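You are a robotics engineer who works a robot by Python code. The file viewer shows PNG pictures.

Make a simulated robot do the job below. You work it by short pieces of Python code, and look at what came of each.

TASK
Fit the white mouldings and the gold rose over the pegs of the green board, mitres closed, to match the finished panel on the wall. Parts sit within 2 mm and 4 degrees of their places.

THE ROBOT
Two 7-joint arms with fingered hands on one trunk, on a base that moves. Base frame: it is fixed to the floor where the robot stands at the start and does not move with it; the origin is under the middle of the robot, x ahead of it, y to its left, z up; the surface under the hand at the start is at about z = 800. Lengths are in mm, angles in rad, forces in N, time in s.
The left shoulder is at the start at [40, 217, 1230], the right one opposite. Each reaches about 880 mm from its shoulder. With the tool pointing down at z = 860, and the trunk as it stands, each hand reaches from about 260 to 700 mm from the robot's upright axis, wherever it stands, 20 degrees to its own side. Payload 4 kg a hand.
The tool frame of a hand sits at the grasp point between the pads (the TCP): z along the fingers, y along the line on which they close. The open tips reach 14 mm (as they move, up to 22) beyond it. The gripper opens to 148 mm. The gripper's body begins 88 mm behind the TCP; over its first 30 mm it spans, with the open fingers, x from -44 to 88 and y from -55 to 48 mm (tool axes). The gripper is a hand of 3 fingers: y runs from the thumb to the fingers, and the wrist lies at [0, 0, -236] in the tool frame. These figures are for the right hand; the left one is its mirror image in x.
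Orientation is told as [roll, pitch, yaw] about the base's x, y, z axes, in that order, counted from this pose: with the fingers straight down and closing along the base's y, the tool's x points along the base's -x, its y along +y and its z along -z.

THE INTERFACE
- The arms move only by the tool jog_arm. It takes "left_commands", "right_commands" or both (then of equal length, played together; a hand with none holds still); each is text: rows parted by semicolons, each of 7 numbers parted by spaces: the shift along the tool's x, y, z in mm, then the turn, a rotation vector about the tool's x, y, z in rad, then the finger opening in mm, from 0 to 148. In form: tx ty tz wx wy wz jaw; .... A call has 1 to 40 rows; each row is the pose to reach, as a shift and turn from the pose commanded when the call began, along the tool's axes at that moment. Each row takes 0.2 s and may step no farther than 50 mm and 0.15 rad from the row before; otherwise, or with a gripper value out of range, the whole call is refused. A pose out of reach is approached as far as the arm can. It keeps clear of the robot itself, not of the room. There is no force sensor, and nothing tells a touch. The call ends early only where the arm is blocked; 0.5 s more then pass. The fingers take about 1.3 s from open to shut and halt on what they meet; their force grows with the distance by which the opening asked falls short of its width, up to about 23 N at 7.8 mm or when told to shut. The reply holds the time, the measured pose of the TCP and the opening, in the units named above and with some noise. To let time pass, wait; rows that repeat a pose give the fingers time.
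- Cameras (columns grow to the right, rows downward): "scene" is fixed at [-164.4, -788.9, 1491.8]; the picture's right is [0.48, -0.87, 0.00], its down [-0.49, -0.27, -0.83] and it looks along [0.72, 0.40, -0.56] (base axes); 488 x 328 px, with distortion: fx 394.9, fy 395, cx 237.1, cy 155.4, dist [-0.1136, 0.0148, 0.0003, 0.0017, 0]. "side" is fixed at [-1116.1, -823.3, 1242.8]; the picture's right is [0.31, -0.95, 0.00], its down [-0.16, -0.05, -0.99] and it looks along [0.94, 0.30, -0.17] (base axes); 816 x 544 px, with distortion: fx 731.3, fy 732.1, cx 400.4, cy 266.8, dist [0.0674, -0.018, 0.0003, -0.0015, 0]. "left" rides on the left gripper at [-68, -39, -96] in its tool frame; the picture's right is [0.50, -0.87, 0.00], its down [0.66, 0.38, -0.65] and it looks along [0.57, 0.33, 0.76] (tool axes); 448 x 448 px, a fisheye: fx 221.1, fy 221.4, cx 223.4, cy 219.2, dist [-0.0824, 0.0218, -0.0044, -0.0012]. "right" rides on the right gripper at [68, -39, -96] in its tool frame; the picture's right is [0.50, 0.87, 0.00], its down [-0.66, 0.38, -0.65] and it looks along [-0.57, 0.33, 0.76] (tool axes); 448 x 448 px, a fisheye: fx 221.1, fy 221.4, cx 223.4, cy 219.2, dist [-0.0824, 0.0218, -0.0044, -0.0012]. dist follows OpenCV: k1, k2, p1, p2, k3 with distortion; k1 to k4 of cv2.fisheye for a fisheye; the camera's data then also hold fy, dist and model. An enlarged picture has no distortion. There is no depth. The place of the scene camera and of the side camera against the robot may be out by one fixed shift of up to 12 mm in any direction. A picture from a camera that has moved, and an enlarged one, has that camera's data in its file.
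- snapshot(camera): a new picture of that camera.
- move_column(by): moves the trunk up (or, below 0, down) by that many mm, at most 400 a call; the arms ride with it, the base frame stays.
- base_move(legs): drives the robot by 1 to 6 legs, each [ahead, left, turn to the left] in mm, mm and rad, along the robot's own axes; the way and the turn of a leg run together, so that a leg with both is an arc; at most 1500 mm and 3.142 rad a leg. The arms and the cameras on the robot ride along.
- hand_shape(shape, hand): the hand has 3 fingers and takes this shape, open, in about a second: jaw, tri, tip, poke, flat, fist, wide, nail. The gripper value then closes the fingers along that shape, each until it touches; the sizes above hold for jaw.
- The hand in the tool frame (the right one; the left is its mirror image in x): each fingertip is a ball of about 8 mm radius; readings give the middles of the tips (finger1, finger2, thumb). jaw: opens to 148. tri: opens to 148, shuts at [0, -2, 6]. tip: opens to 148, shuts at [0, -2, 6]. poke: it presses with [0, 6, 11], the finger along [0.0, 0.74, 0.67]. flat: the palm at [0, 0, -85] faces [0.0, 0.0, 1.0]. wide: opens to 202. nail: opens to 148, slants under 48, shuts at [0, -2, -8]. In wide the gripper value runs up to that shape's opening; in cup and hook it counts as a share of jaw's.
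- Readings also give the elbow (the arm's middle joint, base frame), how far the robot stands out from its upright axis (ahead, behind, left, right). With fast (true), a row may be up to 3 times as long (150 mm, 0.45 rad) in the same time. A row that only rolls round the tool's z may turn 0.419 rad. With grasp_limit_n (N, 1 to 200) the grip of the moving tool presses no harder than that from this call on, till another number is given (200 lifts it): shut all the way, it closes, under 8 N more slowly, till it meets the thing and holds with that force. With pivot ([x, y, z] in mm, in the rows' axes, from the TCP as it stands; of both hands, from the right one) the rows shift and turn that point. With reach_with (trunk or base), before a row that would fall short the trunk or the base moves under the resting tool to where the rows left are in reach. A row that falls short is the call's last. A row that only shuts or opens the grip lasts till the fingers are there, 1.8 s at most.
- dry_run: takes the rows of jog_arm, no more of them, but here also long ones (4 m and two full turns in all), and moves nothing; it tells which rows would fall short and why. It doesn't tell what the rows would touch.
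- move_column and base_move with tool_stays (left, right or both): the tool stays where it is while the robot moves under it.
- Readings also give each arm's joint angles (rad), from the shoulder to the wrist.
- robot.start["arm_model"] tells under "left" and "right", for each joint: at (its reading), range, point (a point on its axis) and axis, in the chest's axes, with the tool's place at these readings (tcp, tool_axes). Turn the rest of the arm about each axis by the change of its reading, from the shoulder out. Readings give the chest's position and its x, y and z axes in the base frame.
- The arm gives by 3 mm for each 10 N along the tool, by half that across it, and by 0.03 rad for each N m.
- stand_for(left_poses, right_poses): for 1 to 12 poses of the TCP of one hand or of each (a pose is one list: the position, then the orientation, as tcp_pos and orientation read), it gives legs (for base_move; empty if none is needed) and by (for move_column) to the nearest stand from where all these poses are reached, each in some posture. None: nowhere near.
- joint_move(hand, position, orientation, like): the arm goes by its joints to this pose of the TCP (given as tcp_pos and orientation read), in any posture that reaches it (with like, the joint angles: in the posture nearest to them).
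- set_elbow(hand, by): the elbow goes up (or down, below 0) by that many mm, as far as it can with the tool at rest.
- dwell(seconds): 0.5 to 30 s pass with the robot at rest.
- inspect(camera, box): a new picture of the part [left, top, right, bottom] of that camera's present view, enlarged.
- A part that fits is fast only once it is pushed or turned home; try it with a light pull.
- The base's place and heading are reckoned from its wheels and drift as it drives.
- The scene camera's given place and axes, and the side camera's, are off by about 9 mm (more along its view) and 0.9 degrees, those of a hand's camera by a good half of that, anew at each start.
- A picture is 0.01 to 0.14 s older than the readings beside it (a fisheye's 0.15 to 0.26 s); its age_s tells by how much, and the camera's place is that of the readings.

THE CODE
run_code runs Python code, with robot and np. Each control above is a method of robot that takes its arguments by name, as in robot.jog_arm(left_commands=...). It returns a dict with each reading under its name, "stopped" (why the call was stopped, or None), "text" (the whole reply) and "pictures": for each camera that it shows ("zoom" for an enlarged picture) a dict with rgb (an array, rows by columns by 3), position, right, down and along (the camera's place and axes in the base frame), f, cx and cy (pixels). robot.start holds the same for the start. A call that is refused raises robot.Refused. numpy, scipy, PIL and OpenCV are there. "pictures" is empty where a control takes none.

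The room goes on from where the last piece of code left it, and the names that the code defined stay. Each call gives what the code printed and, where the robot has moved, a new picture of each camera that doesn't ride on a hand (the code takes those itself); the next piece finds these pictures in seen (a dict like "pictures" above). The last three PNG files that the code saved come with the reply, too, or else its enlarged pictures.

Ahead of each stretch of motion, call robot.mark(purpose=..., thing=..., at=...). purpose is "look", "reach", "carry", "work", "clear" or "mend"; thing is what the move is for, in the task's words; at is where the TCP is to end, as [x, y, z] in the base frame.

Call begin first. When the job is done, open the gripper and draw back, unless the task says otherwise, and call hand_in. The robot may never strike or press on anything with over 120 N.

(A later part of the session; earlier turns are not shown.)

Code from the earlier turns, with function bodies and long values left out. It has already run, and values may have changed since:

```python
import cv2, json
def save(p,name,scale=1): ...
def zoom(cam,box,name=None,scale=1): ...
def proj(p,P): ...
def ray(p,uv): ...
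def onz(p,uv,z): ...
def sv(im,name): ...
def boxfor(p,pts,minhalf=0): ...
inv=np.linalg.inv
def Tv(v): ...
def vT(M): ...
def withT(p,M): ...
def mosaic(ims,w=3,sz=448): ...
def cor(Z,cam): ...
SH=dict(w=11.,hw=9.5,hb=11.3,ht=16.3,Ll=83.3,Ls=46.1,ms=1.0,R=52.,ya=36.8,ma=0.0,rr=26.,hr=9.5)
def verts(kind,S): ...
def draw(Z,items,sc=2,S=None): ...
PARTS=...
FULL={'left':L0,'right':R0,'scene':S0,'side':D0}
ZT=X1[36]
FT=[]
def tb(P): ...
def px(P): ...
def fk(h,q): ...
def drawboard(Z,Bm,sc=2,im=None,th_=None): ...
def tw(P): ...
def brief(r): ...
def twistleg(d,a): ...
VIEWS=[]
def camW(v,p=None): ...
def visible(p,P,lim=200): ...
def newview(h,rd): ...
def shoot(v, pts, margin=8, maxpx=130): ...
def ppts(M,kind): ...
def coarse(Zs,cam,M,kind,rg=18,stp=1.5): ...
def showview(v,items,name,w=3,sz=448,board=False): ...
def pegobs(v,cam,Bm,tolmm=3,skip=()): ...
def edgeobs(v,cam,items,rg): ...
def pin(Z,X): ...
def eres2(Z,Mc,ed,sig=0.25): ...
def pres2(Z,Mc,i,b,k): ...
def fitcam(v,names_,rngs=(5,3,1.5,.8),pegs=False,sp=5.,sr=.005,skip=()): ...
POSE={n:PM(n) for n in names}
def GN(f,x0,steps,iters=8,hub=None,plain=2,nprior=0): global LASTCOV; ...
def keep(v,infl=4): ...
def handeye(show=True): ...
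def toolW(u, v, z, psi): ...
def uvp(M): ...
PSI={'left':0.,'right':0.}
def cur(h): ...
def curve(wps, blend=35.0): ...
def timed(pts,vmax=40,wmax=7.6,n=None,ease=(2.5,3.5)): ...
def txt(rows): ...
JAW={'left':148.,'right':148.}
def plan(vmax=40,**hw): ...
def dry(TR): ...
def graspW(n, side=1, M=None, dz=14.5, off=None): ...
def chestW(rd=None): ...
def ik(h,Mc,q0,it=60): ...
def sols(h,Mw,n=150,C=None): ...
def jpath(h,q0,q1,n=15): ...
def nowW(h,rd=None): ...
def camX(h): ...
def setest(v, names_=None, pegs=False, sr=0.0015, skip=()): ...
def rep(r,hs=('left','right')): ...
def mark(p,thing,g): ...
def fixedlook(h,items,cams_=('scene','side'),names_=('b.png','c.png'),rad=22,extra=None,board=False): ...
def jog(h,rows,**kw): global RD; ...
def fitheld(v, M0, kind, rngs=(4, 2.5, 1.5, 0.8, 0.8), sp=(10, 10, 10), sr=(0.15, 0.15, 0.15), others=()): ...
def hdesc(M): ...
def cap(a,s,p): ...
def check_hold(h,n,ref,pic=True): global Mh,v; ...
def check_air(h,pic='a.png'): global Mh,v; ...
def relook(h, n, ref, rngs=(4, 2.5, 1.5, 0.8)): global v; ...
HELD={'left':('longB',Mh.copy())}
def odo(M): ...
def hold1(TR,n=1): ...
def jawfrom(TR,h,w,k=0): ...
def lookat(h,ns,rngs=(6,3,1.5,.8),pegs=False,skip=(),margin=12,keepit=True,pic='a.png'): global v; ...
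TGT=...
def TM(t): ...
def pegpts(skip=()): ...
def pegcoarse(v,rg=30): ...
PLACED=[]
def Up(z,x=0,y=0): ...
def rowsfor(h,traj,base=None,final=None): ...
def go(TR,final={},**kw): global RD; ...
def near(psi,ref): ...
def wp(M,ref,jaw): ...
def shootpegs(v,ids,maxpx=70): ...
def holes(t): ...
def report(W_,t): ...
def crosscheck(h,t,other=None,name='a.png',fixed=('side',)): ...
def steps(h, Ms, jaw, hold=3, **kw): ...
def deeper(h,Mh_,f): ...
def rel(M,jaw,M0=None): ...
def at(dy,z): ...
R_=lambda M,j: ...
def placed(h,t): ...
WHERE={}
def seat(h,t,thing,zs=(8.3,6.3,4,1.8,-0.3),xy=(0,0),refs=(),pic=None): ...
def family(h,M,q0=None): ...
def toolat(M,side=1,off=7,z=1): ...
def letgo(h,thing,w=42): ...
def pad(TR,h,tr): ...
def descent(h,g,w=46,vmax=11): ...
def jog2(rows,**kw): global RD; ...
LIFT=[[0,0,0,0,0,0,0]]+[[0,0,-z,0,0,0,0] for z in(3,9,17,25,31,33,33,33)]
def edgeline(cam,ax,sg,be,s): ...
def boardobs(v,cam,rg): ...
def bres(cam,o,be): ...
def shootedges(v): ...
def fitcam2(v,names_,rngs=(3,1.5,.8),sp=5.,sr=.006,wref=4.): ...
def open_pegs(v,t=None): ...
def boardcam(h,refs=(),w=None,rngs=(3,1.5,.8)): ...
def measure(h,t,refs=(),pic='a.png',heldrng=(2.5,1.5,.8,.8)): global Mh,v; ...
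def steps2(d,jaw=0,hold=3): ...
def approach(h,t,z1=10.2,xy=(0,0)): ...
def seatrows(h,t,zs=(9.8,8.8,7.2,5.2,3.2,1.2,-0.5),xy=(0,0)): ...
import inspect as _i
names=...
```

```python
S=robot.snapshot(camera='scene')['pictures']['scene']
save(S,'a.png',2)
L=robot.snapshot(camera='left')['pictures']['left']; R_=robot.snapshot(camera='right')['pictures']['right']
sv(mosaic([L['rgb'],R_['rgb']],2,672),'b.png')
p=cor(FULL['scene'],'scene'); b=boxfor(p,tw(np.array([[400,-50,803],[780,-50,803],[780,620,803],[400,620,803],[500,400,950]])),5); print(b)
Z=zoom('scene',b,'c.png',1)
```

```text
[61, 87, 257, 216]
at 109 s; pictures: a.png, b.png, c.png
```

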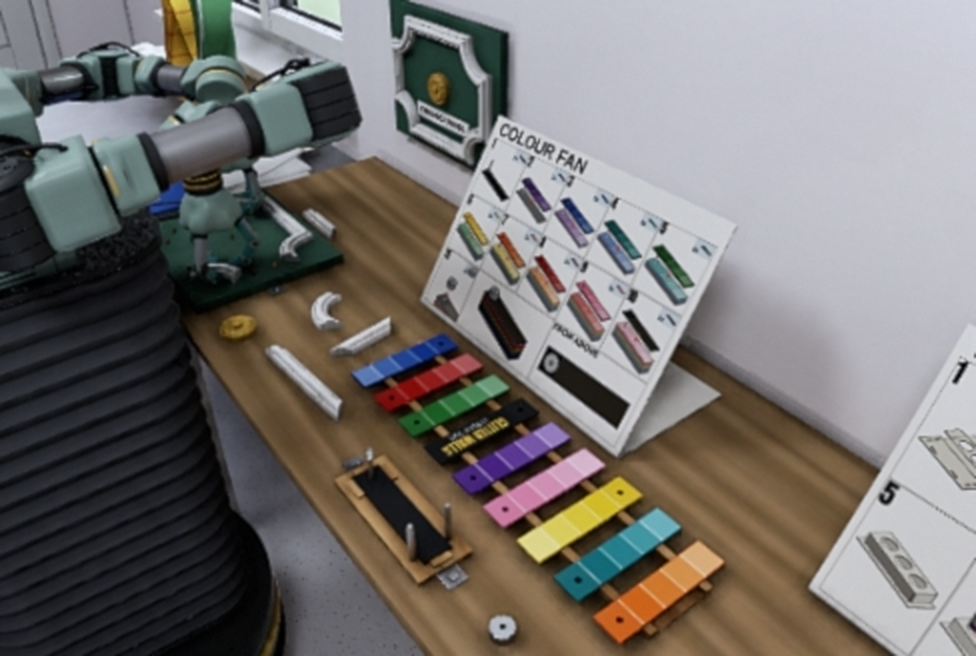

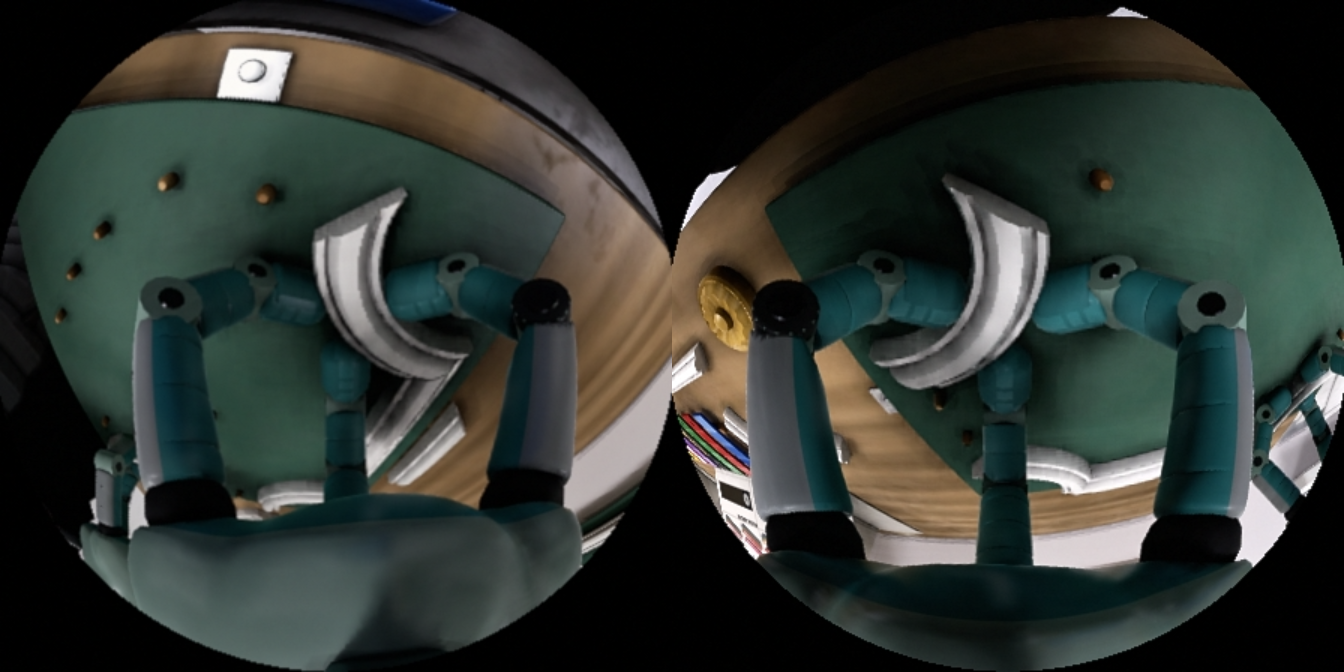

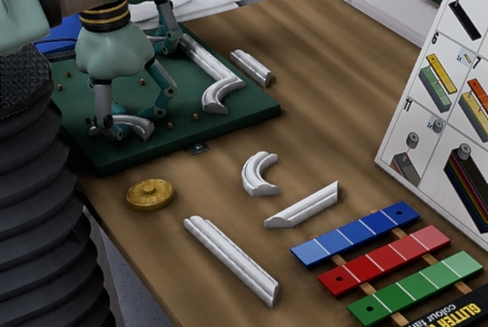

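```python
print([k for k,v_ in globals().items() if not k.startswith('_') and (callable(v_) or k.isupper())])
Zt=zoom('right',[30,140,200,260]); Zf=zoom('right',[230,140,400,260])
sv(mosaic([Zt['rgb'],Zf['rgb']],2,800),'a.png'); print(Zt['rgb'].shape)
p=cor(FULL['scene'],'scene'); b=boxfor(p,tw(np.array([[500,-80,803],[680,-80,803],[680,100,803],[500,100,803]])),5)
Z=cor(zoom('scene',b),'scene')
def orthoT(p,z,u0,u1,v0,v1,s=4,grid=20):
    us=u1-(np.arange(int((u1-u0)*s))+.5)/s; vs=v1-(np.arange(int((v1-v0)*s))+.5)/s
    U,V=np.meshgrid(us,vs,indexing='ij'); P=tw(np.stack([U,V,np.full_like(U,z)],-1).reshape(-1,3)); uv=proj(p,P).astype(np.float32).reshape(U.shape+(2,))
    im=cv2.remap(p['rgb'],uv[...,0],uv[...,1],cv2.INTER_CUBIC); ov=im.copy()
    for x in range(int(np.ceil(u0/grid)*grid),int(u1)+1,grid):
        r=int((u1-x)*s); cv2.line(ov,(0,r),(im.shape[1],r),(0,255,255),1)
        for I in(im,ov): cv2.putText(I,str(x),(2,r-2),0,0.4,(255,255,0),1)
    for y in range(int(np.ceil(v0/grid)*grid),int(v1)+1,grid):
        c=int((v1-y)*s); cv2.line(ov,(c,0),(c,im.shape[0]),(0,255,255),1)
        for I in(im,ov): cv2.putText(I,str(y),(c+2,12),0,0.4,(255,255,0),1)
    return cv2.addWeighted(im,.75,ov,.25,0)
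sv(orthoT(Z,ZT+13.5,500,690,-80,100),'b.png'); sv(draw(Z,[(POSE['shortA'],'short')],2),'c.png')
print(verts('short',SH).shape); print(np.round(verts('short',SH)[:,0],1))
```

```text
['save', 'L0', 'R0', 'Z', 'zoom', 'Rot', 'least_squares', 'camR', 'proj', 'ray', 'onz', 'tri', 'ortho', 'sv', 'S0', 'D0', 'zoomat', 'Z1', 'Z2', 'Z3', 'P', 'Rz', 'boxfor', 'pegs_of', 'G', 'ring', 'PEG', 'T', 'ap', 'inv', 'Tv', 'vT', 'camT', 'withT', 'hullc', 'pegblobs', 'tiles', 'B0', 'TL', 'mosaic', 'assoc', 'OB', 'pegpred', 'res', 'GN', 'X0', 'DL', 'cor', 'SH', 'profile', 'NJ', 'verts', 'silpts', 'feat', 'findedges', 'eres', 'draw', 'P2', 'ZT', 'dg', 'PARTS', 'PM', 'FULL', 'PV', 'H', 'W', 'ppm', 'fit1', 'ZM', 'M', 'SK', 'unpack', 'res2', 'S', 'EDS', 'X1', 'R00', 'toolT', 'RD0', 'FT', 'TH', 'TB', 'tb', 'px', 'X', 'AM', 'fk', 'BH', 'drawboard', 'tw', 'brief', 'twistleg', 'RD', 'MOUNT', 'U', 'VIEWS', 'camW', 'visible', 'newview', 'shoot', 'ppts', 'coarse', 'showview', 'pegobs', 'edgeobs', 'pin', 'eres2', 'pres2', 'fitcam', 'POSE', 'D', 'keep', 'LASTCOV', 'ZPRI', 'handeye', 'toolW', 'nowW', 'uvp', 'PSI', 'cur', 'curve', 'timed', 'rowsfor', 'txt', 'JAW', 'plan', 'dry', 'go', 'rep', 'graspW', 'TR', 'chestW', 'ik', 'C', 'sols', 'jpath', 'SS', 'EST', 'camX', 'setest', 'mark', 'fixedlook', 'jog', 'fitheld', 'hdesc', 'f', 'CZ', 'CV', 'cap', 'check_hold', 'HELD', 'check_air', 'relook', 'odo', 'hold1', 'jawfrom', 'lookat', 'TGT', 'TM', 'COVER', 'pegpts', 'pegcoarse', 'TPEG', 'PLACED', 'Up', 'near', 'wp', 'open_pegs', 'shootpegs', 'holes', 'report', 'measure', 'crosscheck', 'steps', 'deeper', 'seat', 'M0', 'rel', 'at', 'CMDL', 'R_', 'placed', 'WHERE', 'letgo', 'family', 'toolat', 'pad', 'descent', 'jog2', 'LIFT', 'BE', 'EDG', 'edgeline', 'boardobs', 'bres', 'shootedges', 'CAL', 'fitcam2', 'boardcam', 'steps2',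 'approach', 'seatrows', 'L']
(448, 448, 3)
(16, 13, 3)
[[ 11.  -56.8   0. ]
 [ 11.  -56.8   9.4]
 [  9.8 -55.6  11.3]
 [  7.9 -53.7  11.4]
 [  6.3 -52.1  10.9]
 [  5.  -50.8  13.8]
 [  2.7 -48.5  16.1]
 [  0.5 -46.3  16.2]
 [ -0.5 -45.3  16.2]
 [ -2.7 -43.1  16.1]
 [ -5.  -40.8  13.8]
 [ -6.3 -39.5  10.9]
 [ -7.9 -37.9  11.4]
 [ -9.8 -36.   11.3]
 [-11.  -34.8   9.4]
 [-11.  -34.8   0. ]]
at 109 s; pictures: a.png, b.png, c.png
```

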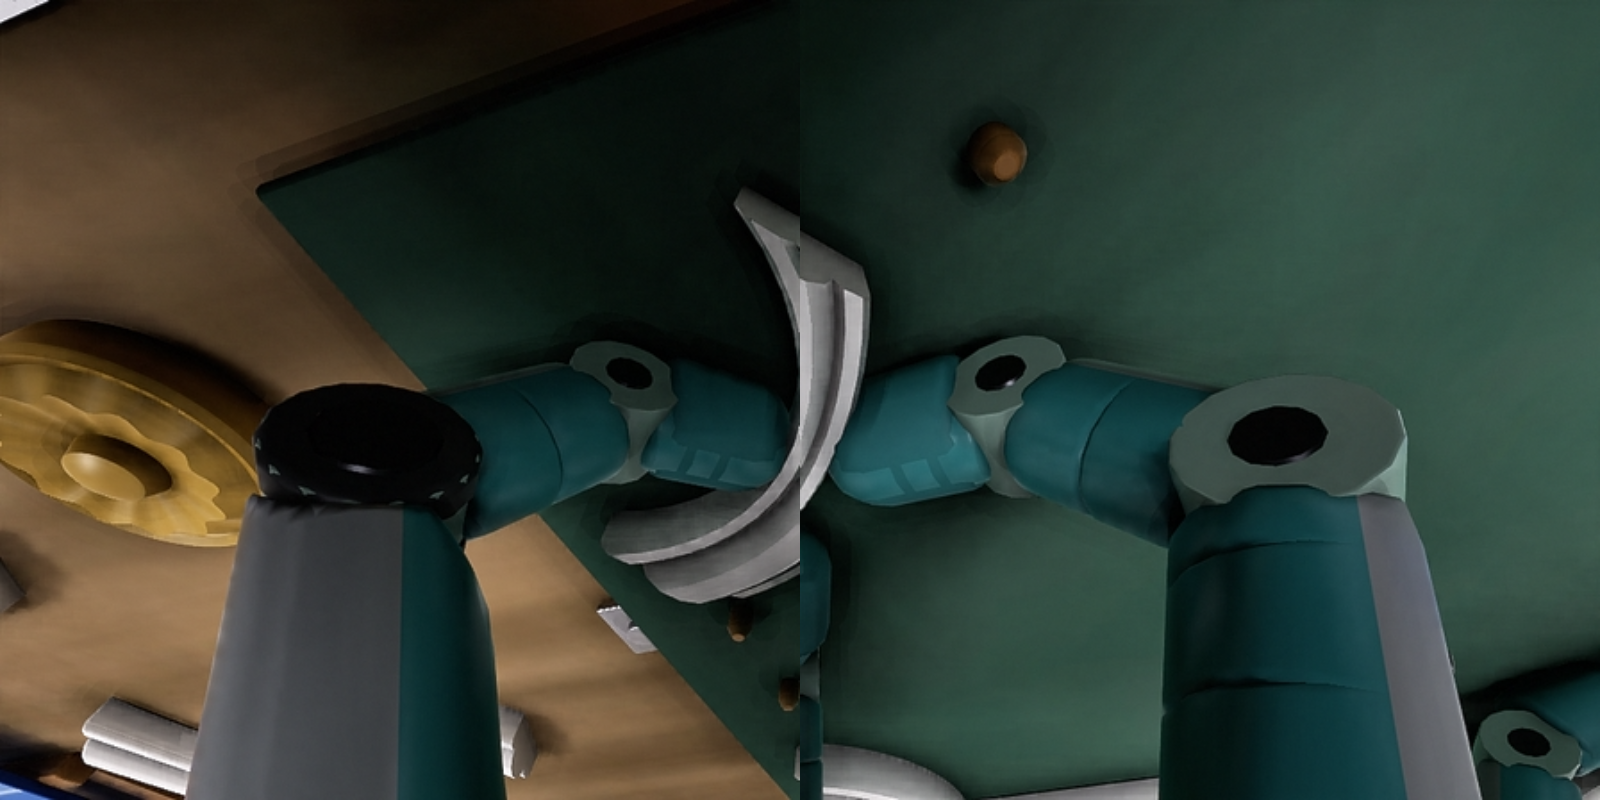

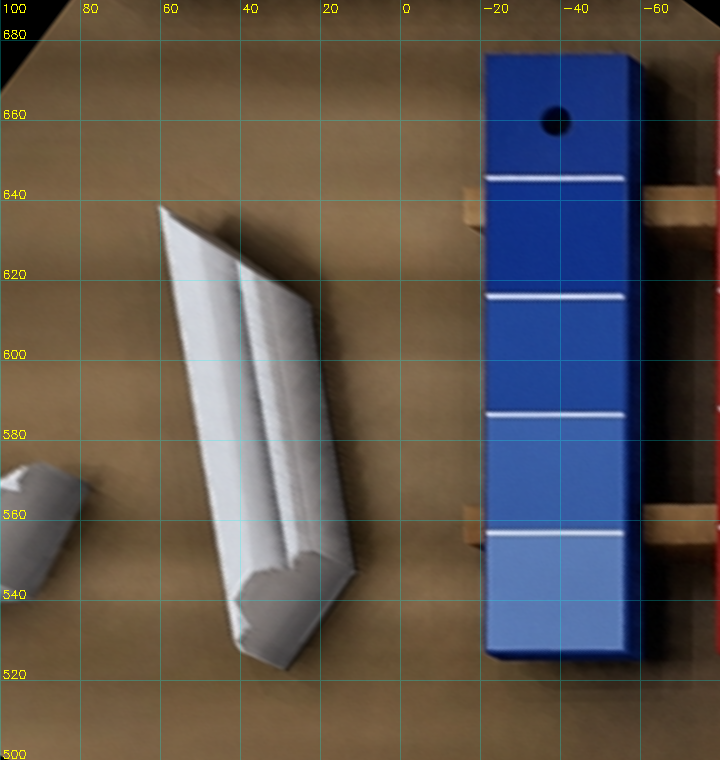

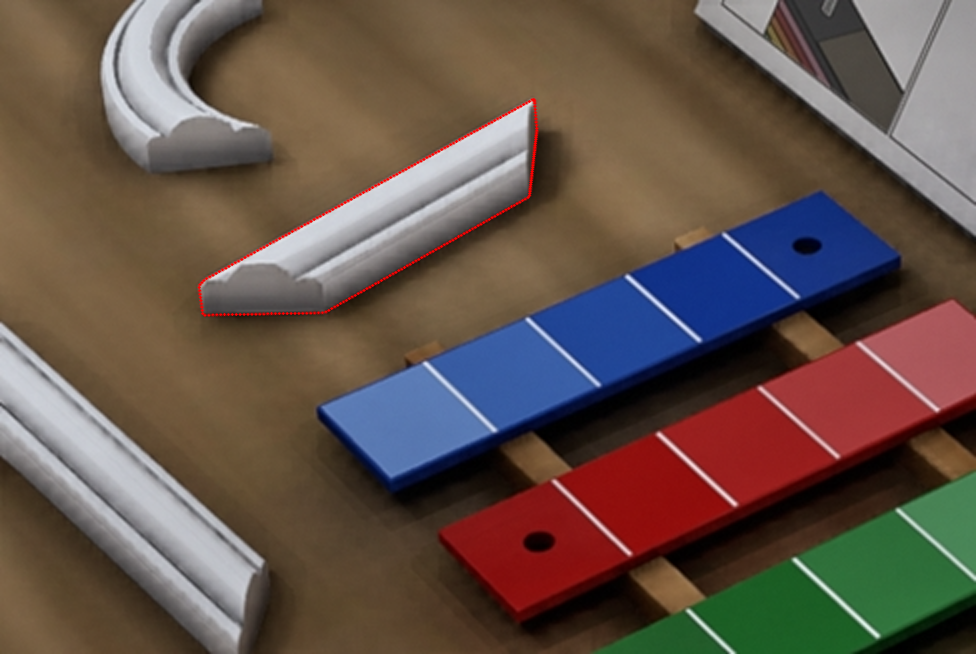

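```python
def toolray(Z,h,px_):
    Zq=withT(Z,camX(h)); d=ray(Zq,np.array(px_,float)); return np.array(Zq['position']),np.ravel(d[-1] if isinstance(d,tuple) else d)
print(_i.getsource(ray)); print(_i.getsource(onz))
for nm,Zs,pxs,nrm in(('thumb',Zt,[(375,428),(629,372)],np.array([1.,0,0])),('finger1',Zf,[(1277-800,435),(1000-800,372)],np.array([.5,-.866,0]))):
    for q in pxs:
        o,d=toolray(Zs,'right',np.array(q)*448/800)
        for hw_ in(9,11):
            t=(hw_-o@nrm)/(d@nrm); Pq=o+t*d-hw_*nrm; print(nm,hw_,Pq.round(1),'radius',np.hypot(*Pq[:2]).round(1),'px/mm',round(Zs['f']/t*800/448,1))
print(FT if 'FT' in globals() else None)
print([(round(w['rd'][w['h']+'_width'],1),w['rd'][w['h']+'_shape'],w['rd'][w['h']+'_fingertips']) for w in VIEWS])
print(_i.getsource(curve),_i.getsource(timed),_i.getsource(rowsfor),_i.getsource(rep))
```

```text
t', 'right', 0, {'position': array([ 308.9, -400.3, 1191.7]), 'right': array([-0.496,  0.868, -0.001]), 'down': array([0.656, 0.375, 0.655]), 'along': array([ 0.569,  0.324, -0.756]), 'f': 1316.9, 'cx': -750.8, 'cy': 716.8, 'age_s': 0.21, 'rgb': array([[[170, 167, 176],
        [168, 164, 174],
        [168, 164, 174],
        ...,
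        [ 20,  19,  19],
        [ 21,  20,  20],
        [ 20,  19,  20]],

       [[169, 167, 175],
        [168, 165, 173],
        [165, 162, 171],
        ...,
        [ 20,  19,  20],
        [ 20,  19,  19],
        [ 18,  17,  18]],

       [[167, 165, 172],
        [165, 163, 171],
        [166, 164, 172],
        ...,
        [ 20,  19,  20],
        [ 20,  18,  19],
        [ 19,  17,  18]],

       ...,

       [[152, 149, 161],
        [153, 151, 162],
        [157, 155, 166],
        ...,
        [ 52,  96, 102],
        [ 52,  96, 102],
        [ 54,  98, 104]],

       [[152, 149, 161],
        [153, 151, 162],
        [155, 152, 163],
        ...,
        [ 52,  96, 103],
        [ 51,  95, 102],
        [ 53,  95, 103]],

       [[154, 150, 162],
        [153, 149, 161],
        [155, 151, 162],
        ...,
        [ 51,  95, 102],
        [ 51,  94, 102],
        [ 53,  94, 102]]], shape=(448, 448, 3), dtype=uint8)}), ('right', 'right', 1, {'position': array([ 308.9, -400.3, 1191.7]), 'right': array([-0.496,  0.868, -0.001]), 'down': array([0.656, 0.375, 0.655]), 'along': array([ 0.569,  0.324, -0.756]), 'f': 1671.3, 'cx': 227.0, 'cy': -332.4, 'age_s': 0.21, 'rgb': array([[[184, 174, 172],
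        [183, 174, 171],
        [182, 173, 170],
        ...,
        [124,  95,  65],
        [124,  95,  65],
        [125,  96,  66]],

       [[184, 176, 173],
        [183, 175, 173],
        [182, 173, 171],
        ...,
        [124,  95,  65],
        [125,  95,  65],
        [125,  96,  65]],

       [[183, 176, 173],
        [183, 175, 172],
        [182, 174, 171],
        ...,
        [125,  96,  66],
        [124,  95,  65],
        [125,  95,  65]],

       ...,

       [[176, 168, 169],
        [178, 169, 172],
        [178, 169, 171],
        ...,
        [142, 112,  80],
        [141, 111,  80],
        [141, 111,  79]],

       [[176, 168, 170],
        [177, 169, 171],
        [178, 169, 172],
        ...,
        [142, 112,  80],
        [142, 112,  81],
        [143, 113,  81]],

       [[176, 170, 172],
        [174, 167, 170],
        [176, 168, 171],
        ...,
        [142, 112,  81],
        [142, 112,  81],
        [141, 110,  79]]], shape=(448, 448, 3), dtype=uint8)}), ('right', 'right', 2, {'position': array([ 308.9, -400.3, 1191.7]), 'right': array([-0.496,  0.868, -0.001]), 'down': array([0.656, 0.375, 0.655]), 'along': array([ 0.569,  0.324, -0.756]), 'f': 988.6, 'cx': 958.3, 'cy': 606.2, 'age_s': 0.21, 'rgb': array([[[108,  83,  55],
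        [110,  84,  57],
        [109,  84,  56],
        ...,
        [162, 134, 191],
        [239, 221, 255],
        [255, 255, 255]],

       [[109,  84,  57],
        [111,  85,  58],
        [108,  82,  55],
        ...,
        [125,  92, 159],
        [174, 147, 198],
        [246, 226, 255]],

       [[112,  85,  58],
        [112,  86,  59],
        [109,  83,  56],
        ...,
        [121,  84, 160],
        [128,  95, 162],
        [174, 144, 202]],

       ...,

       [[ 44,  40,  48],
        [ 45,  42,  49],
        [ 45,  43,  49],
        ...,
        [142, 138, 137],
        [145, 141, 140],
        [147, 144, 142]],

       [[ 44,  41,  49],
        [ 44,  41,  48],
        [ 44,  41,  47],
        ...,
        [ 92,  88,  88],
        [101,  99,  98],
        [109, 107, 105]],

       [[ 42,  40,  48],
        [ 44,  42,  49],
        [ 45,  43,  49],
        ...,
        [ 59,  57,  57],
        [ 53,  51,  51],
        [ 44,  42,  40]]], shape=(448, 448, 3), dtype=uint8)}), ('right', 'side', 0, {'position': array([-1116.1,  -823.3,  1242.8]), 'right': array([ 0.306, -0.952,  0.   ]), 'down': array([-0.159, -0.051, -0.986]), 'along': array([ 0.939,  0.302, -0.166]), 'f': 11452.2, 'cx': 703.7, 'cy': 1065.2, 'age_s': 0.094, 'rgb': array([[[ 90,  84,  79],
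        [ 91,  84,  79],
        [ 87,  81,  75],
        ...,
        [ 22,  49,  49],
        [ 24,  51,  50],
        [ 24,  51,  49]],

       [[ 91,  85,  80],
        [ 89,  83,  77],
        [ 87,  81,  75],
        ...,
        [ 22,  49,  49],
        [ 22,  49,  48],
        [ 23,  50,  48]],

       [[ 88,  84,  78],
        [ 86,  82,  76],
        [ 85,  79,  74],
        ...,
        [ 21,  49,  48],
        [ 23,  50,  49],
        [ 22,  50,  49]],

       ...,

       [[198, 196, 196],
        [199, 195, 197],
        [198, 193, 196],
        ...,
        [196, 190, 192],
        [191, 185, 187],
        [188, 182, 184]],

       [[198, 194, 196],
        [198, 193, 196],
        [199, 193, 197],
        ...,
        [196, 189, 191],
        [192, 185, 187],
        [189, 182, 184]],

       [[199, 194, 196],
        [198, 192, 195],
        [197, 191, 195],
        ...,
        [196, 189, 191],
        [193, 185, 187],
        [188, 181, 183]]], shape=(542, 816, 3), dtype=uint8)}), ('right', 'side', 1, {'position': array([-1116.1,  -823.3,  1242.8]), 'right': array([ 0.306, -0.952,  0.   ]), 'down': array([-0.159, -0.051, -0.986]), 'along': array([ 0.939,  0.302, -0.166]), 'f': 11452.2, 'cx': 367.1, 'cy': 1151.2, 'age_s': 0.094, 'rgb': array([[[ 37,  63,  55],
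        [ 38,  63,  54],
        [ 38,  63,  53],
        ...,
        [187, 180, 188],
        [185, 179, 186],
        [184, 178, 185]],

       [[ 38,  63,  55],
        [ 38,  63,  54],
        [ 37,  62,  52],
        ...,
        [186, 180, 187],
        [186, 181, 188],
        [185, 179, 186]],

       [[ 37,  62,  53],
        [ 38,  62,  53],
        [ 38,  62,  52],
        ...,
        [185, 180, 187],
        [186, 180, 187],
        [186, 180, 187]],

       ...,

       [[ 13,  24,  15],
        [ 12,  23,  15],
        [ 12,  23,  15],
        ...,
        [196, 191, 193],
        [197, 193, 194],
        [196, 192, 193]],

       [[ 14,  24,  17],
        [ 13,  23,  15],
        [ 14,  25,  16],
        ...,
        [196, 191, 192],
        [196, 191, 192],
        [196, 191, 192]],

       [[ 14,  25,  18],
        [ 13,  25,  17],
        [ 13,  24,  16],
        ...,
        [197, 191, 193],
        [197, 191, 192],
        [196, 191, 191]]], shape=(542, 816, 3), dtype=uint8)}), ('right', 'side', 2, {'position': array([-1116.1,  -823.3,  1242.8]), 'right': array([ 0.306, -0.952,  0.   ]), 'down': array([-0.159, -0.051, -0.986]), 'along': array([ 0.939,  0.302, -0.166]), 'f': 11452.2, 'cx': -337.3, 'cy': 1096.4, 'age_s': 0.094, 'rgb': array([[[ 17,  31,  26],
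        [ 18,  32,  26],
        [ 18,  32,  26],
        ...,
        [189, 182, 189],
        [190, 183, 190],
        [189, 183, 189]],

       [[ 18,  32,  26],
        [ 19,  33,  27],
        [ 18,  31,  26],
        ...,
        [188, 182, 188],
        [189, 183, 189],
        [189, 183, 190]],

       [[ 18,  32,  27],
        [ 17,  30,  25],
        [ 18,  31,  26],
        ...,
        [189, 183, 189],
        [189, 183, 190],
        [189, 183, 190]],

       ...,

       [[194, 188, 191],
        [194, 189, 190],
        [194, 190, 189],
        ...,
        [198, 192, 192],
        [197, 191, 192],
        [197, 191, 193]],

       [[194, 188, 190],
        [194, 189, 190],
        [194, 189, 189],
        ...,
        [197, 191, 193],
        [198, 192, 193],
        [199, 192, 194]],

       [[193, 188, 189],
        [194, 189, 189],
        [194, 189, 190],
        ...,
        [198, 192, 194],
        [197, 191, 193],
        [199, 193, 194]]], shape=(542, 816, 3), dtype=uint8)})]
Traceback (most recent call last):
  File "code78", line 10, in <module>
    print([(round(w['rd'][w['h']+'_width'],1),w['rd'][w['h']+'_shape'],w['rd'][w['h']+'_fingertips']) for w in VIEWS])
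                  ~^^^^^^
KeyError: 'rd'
at 109 s; pictures: none, as the robot has not moved
```

```python
for nm,Zs,pxs,nrm in(('thumb',Zt,[(375,428),(629,372)],np.array([1.,0,0])),('finger1',Zf,[(1277-800,435),(1000-800,372)],np.array([.5,-.866,0]))):
    for q in pxs:
        o,d=toolray(Zs,'right',np.array(q)*448/800)
        for hw_ in(9,11):
            t=(hw_-o@nrm)/(d@nrm); Pq=o+t*d-hw_*nrm; print(nm,hw_,Pq.round(1),'radius',np.hypot(*Pq[:2]).round(1),'px/mm',round(Zs['f']/t*800/448,1))
found=[]
def scan(o,depth=0):
    if isinstance(o,dict):
        if 'left_fingertips' in o:
            for h in('left','right'): found.append((o[h+'_shape'],round(o[h+'_width'],1),tuple(np.round(np.ravel(o[h+'_fingertips']),1).tolist())))
        elif depth<3:
            for x in o.values(): scan(x,depth+1)
    elif isinstance(o,(list,tuple)) and depth<3 and len(o)<200:
        for x in o: scan(x,depth+1)
for k,o in list(globals().items()):
    if not k.startswith('_') and k!='found': scan(o)
for f_ in sorted(set(found)): print(f_)
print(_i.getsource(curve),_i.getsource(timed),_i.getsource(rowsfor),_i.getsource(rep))
```

```text
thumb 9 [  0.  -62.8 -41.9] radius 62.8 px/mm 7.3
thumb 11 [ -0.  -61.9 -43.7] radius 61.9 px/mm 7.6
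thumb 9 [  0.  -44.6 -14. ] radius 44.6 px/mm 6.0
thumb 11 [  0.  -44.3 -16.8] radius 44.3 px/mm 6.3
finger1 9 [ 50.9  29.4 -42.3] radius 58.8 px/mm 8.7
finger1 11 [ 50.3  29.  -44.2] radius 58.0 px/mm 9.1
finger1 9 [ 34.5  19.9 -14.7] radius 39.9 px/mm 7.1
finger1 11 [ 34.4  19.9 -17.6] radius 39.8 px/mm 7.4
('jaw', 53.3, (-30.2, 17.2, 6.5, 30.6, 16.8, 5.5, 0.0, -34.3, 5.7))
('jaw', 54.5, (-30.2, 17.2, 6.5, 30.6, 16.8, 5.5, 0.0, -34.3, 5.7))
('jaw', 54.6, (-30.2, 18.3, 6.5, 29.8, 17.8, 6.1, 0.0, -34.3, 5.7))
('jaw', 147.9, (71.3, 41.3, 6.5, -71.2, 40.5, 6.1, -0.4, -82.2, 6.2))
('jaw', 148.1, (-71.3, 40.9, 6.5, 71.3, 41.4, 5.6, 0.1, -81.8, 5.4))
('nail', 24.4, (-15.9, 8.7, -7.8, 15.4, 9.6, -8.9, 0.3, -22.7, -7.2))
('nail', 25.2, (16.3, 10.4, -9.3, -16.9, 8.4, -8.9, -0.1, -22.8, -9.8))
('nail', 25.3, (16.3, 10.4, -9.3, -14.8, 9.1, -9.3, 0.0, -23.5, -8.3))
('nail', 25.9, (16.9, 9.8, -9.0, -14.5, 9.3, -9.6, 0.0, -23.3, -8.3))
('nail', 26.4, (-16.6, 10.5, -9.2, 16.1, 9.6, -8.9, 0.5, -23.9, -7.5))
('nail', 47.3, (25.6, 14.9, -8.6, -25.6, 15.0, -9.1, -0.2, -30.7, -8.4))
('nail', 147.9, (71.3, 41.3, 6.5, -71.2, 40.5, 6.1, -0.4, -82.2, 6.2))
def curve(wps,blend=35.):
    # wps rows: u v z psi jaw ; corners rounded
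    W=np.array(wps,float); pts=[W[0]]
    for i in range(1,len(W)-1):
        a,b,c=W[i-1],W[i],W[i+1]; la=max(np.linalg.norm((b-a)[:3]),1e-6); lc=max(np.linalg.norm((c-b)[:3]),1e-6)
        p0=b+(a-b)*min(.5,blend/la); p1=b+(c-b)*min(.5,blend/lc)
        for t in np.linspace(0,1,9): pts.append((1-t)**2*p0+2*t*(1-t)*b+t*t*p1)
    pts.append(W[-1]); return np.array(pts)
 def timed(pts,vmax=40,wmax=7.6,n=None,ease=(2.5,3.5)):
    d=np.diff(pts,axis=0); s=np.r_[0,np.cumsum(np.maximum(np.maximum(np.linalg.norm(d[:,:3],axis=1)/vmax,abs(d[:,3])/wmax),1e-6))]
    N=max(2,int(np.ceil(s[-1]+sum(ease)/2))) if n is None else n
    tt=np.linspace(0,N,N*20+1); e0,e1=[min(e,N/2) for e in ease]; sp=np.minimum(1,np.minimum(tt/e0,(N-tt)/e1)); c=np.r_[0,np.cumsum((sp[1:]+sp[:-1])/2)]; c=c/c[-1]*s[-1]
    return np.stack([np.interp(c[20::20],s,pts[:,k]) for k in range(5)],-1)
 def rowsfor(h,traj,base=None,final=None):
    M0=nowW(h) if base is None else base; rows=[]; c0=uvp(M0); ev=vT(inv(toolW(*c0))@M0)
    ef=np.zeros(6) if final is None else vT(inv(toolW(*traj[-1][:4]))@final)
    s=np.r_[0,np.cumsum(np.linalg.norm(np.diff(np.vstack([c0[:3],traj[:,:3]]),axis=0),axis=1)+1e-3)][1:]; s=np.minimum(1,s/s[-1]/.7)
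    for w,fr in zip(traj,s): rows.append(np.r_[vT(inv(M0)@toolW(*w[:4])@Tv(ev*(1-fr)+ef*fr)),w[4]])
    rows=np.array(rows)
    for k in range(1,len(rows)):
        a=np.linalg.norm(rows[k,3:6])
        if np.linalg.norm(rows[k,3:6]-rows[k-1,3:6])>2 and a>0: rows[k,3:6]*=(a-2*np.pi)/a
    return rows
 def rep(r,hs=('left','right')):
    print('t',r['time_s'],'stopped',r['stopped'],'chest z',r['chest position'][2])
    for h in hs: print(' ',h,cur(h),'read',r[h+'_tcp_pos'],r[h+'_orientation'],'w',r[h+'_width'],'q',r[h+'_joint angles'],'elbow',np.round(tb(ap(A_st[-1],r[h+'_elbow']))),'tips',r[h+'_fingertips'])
at 109 s; pictures: none, as the robot has not moved
```

```python
placed('left','arcFL'); placed('right','arcNR')
mark('clear','white corner mouldings',cur('right')+[0,0,40,0])
jog2({h:[[0,0,-0.6,0,0,0,42]] for h in('left','right')})
gA=graspW('shortA',-1,off=7.7,dz=1.0); gA[3]=near(gA[3],10); gB=graspW('shortB',-1,off=7.7,dz=1.0); gB[3]=near(gB[3],90); print(gA,gB)
cl,cr=cur('left'),cur('right')
pl_=curve([np.r_[cl,42],[cl[0],cl[1],880,cl[3],42],[690,420,880,gB[3]+6,100],[708,gB[1],ZT+48,gB[3],100]],blend=25)
pr_=curve([np.r_[cr,42],[cr[0],cr[1],880,cr[3],42],[gA[0]-8,gA[1]+22,875,gA[3]+15,46],[gA[0],gA[1],gA[2]+28,gA[3],46]],blend=25)
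tl=timed(pl_,28); tr=timed(pr_,28,wmax=10.8); print(len(tl),len(tr))
TR=hold1(pad({'right':tr},'left',tl),3)
print(np.round(TR['left'][:16])); print(np.round(TR['right']))
dry(TR)
```

```text
t 110.9 stopped None chest z 1108.7
  left [598.849 517.988 822.002 134.866] read [749.0, 241.6, 816.7] [0.017, -0.003, 1.947] w 45.0 q [1.318, 0.813, -1.405, 2.012, -2.379, 1.983, 1.3] elbow [ 459.  769. 1050.] tips [[-24.6, 13.9, -8.3], [25.0, 13.5, -7.6], [-0.3, -31.5, -7.4]]
  right [484.214 328.422 821.185 315.325] read [568.7, 110.7, 817.2] [0.017, -0.005, -1.189] w 41.2 q [1.696, 0.105, -1.892, 2.133, -2.075, 1.475, -2.325] elbow [ 567.   79. 1151.] tips [[24.6, 13.9, -7.6], [-24.9, 13.1, -8.2], [-0.5, -28.9, -9.1]]
[585.86   51.519 804.033   9.728] [691.511 397.096 804.033  89.666]
12 33
[[599. 518. 827. 135.  42.]
 [599. 518. 842. 135.  42.]
 [600. 517. 866. 134.  43.]
 [613. 503. 880. 129.  51.]
 [629. 485. 880. 122.  61.]
 [645. 468. 880. 115.  72.]
 [661. 451. 880. 108.  82.]
 [678. 433. 880. 101.  92.]
 [693. 416. 873.  95.  99.]
 [702. 405. 861.  92. 100.]
 [706. 399. 854.  90. 100.]
 [708. 397. 851.  90. 100.]
 [708. 397. 851.  90. 100.]
 [708. 397. 851.  90. 100.]
 [708. 397. 851.  90. 100.]
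 [708. 397. 851.  90. 100.]]
[[484. 328. 827. 315.  42.]
 [484. 328. 844. 315.  42.]
 [485. 326. 869. 312.  42.]
 [489. 316. 878. 301.  42.]
 [492. 307. 879. 291.  42.]
 [496. 297. 879. 280.  42.]
 [499. 288. 879. 269.  43.]
 [503. 278. 879. 258.  43.]
 [506. 269. 879. 247.  43.]
 [510. 259. 879. 237.  43.]
 [513. 250. 878. 226.  43.]
 [517. 241. 878. 215.  43.]
 [520. 231. 878. 204.  44.]
 [523. 222. 878. 194.  44.]
 [527. 212. 878. 183.  44.]
 [530. 203. 878. 172.  44.]
 [534. 193. 877. 161.  44.]
 [537. 184. 877. 150.  44.]
 [541. 174. 877. 140.  44.]
 [544. 165. 877. 129.  45.]
 [548. 155. 877. 118.  45.]
 [551. 146. 876. 107.  45.]
 [555. 137. 876.  97.  45.]
 [558. 127. 876.  86.  45.]
 [562. 118. 876.  75.  45.]
 [565. 108. 876.  64.  45.]
 [569.  99. 875.  53.  46.]
 [572.  89. 875.  43.  46.]
 [576.  79. 871.  32.  46.]
 [580.  68. 862.  22.  46.]
 [583.  59. 846.  15.  46.]
 [585.  53. 836.  11.  46.]
 [586.  52. 832.  10.  46.]
 [586.  52. 832.  10.  46.]
 [586.  52. 832.  10.  46.]
 [586.  52. 832.  10.  46.]]
36 rows: every row is in reach
left fingertips at the last pose, as now bent (base frame): [[797.0, 116.0, 856.0], [777.0, 70.0, 856.0], [830.0, 74.0, 856.0]]
right fingertips at the last pose, as now bent (base frame): [[532.0, -164.0, 834.0], [580.0, -175.0, 834.0], [545.0, -212.0, 835.0]]
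at 111 s; pictures: scene, side
```

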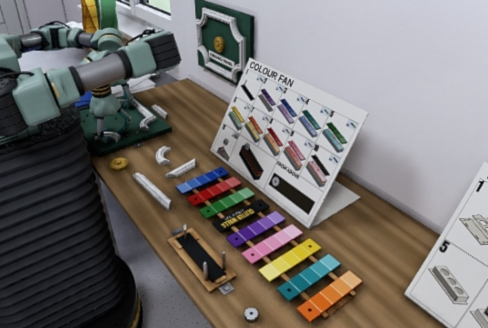

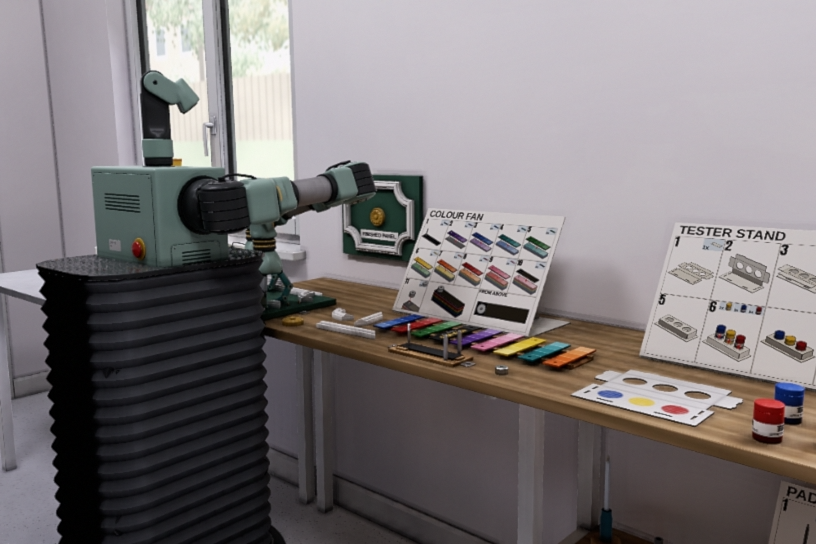

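```python
mark('reach','short white mouldings',gA)
go(TR,fast=True)
lookat('right',['shortA','arcA','longA'],keepit=False,pic='a.png')
w=boardcam('left',['longB','arcD','arcB'])
print(cur('left'))
shoot(w,ppts(POSE['shortB'],'short'),12)
showview(w,[(POSE[k],PARTS[k][0]) for k in ['shortB','longB','arcD','arcB']],'b.png',4,448,True)
sv(cv2.resize(w['full']['rgb'],None,fx=2,fy=2,interpolation=cv2.INTER_CUBIC),'c.png')
```

```text
t 119.1 stopped None chest z 1106.0
  right [586.458  52.758 830.034   9.927] read [552.8, -182.9, 825.5] [0.011, 0.005, -0.236] w 46.7 q [1.157, 0.902, -1.168, 2.086, -2.515, 2.175, 1.763] elbow [ 440. -184. 1021.] tips [[25.7, 15.1, -8.0], [-27.1, 15.0, -8.5], [0.4, -30.7, -8.3]]
  left [707.39  396.048 853.669  89.545] read [800.4, 86.7, 848.6] [-0.007, 0.007, 1.156] w 98.6 q [1.518, 0.393, -1.552, 1.496, -2.232, 1.89, 0.48] elbow [ 541.  638. 1093.] tips [[-49.9, 29.5, 5.3], [50.4, 28.9, 5.8], [0.7, -57.9, 5.2]]
  miss right [ 0.598  1.239 -2.     0.199]
  miss left [-0.61  -1.048  2.635 -0.12 ]
hand [584.847  51.276 828.794   9.719] reading [586.299  54.694 828.714   9.841] res 0.18 (406, 0)
  left tcp sd 0.37 pegs [(3, 0.16), (4, 0.09), (8, 0.11), (9, 0.09), (10, 0.15), (8, 0.46), (9, 0.26), (3, 0.09), (4, 0.24), (3, 0.1), (11, 0.08)] edges [(1, -1, 21, 0.0), (0, -1, 18, 0.22), (0, -1, 3, 0.43), (1, -1, 4, 0.24), (1, -1, 39, 0.06), (1, -1, 23, 0.01)] refs [('arcD', 22, 0.09), ('longB', 18, 0.16), ('longB', 16, 0.11), ('arcD', 68, 0.11), ('longB', 51, 0.63), ('arcB', 40, 0.2), ('longB', 15, 0.33), ('longB', 48, 0.19), ('arcD', 34, 0.11), ('longB', 14, 0.08), ('arcD', 76, 0.12), ('longB', 15, 0.54), ('arcB', 77, 0.19)]
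[706.449 394.428 852.484  89.602]
at 119 s; pictures: scene, side, a.png, b.png, c.png
```

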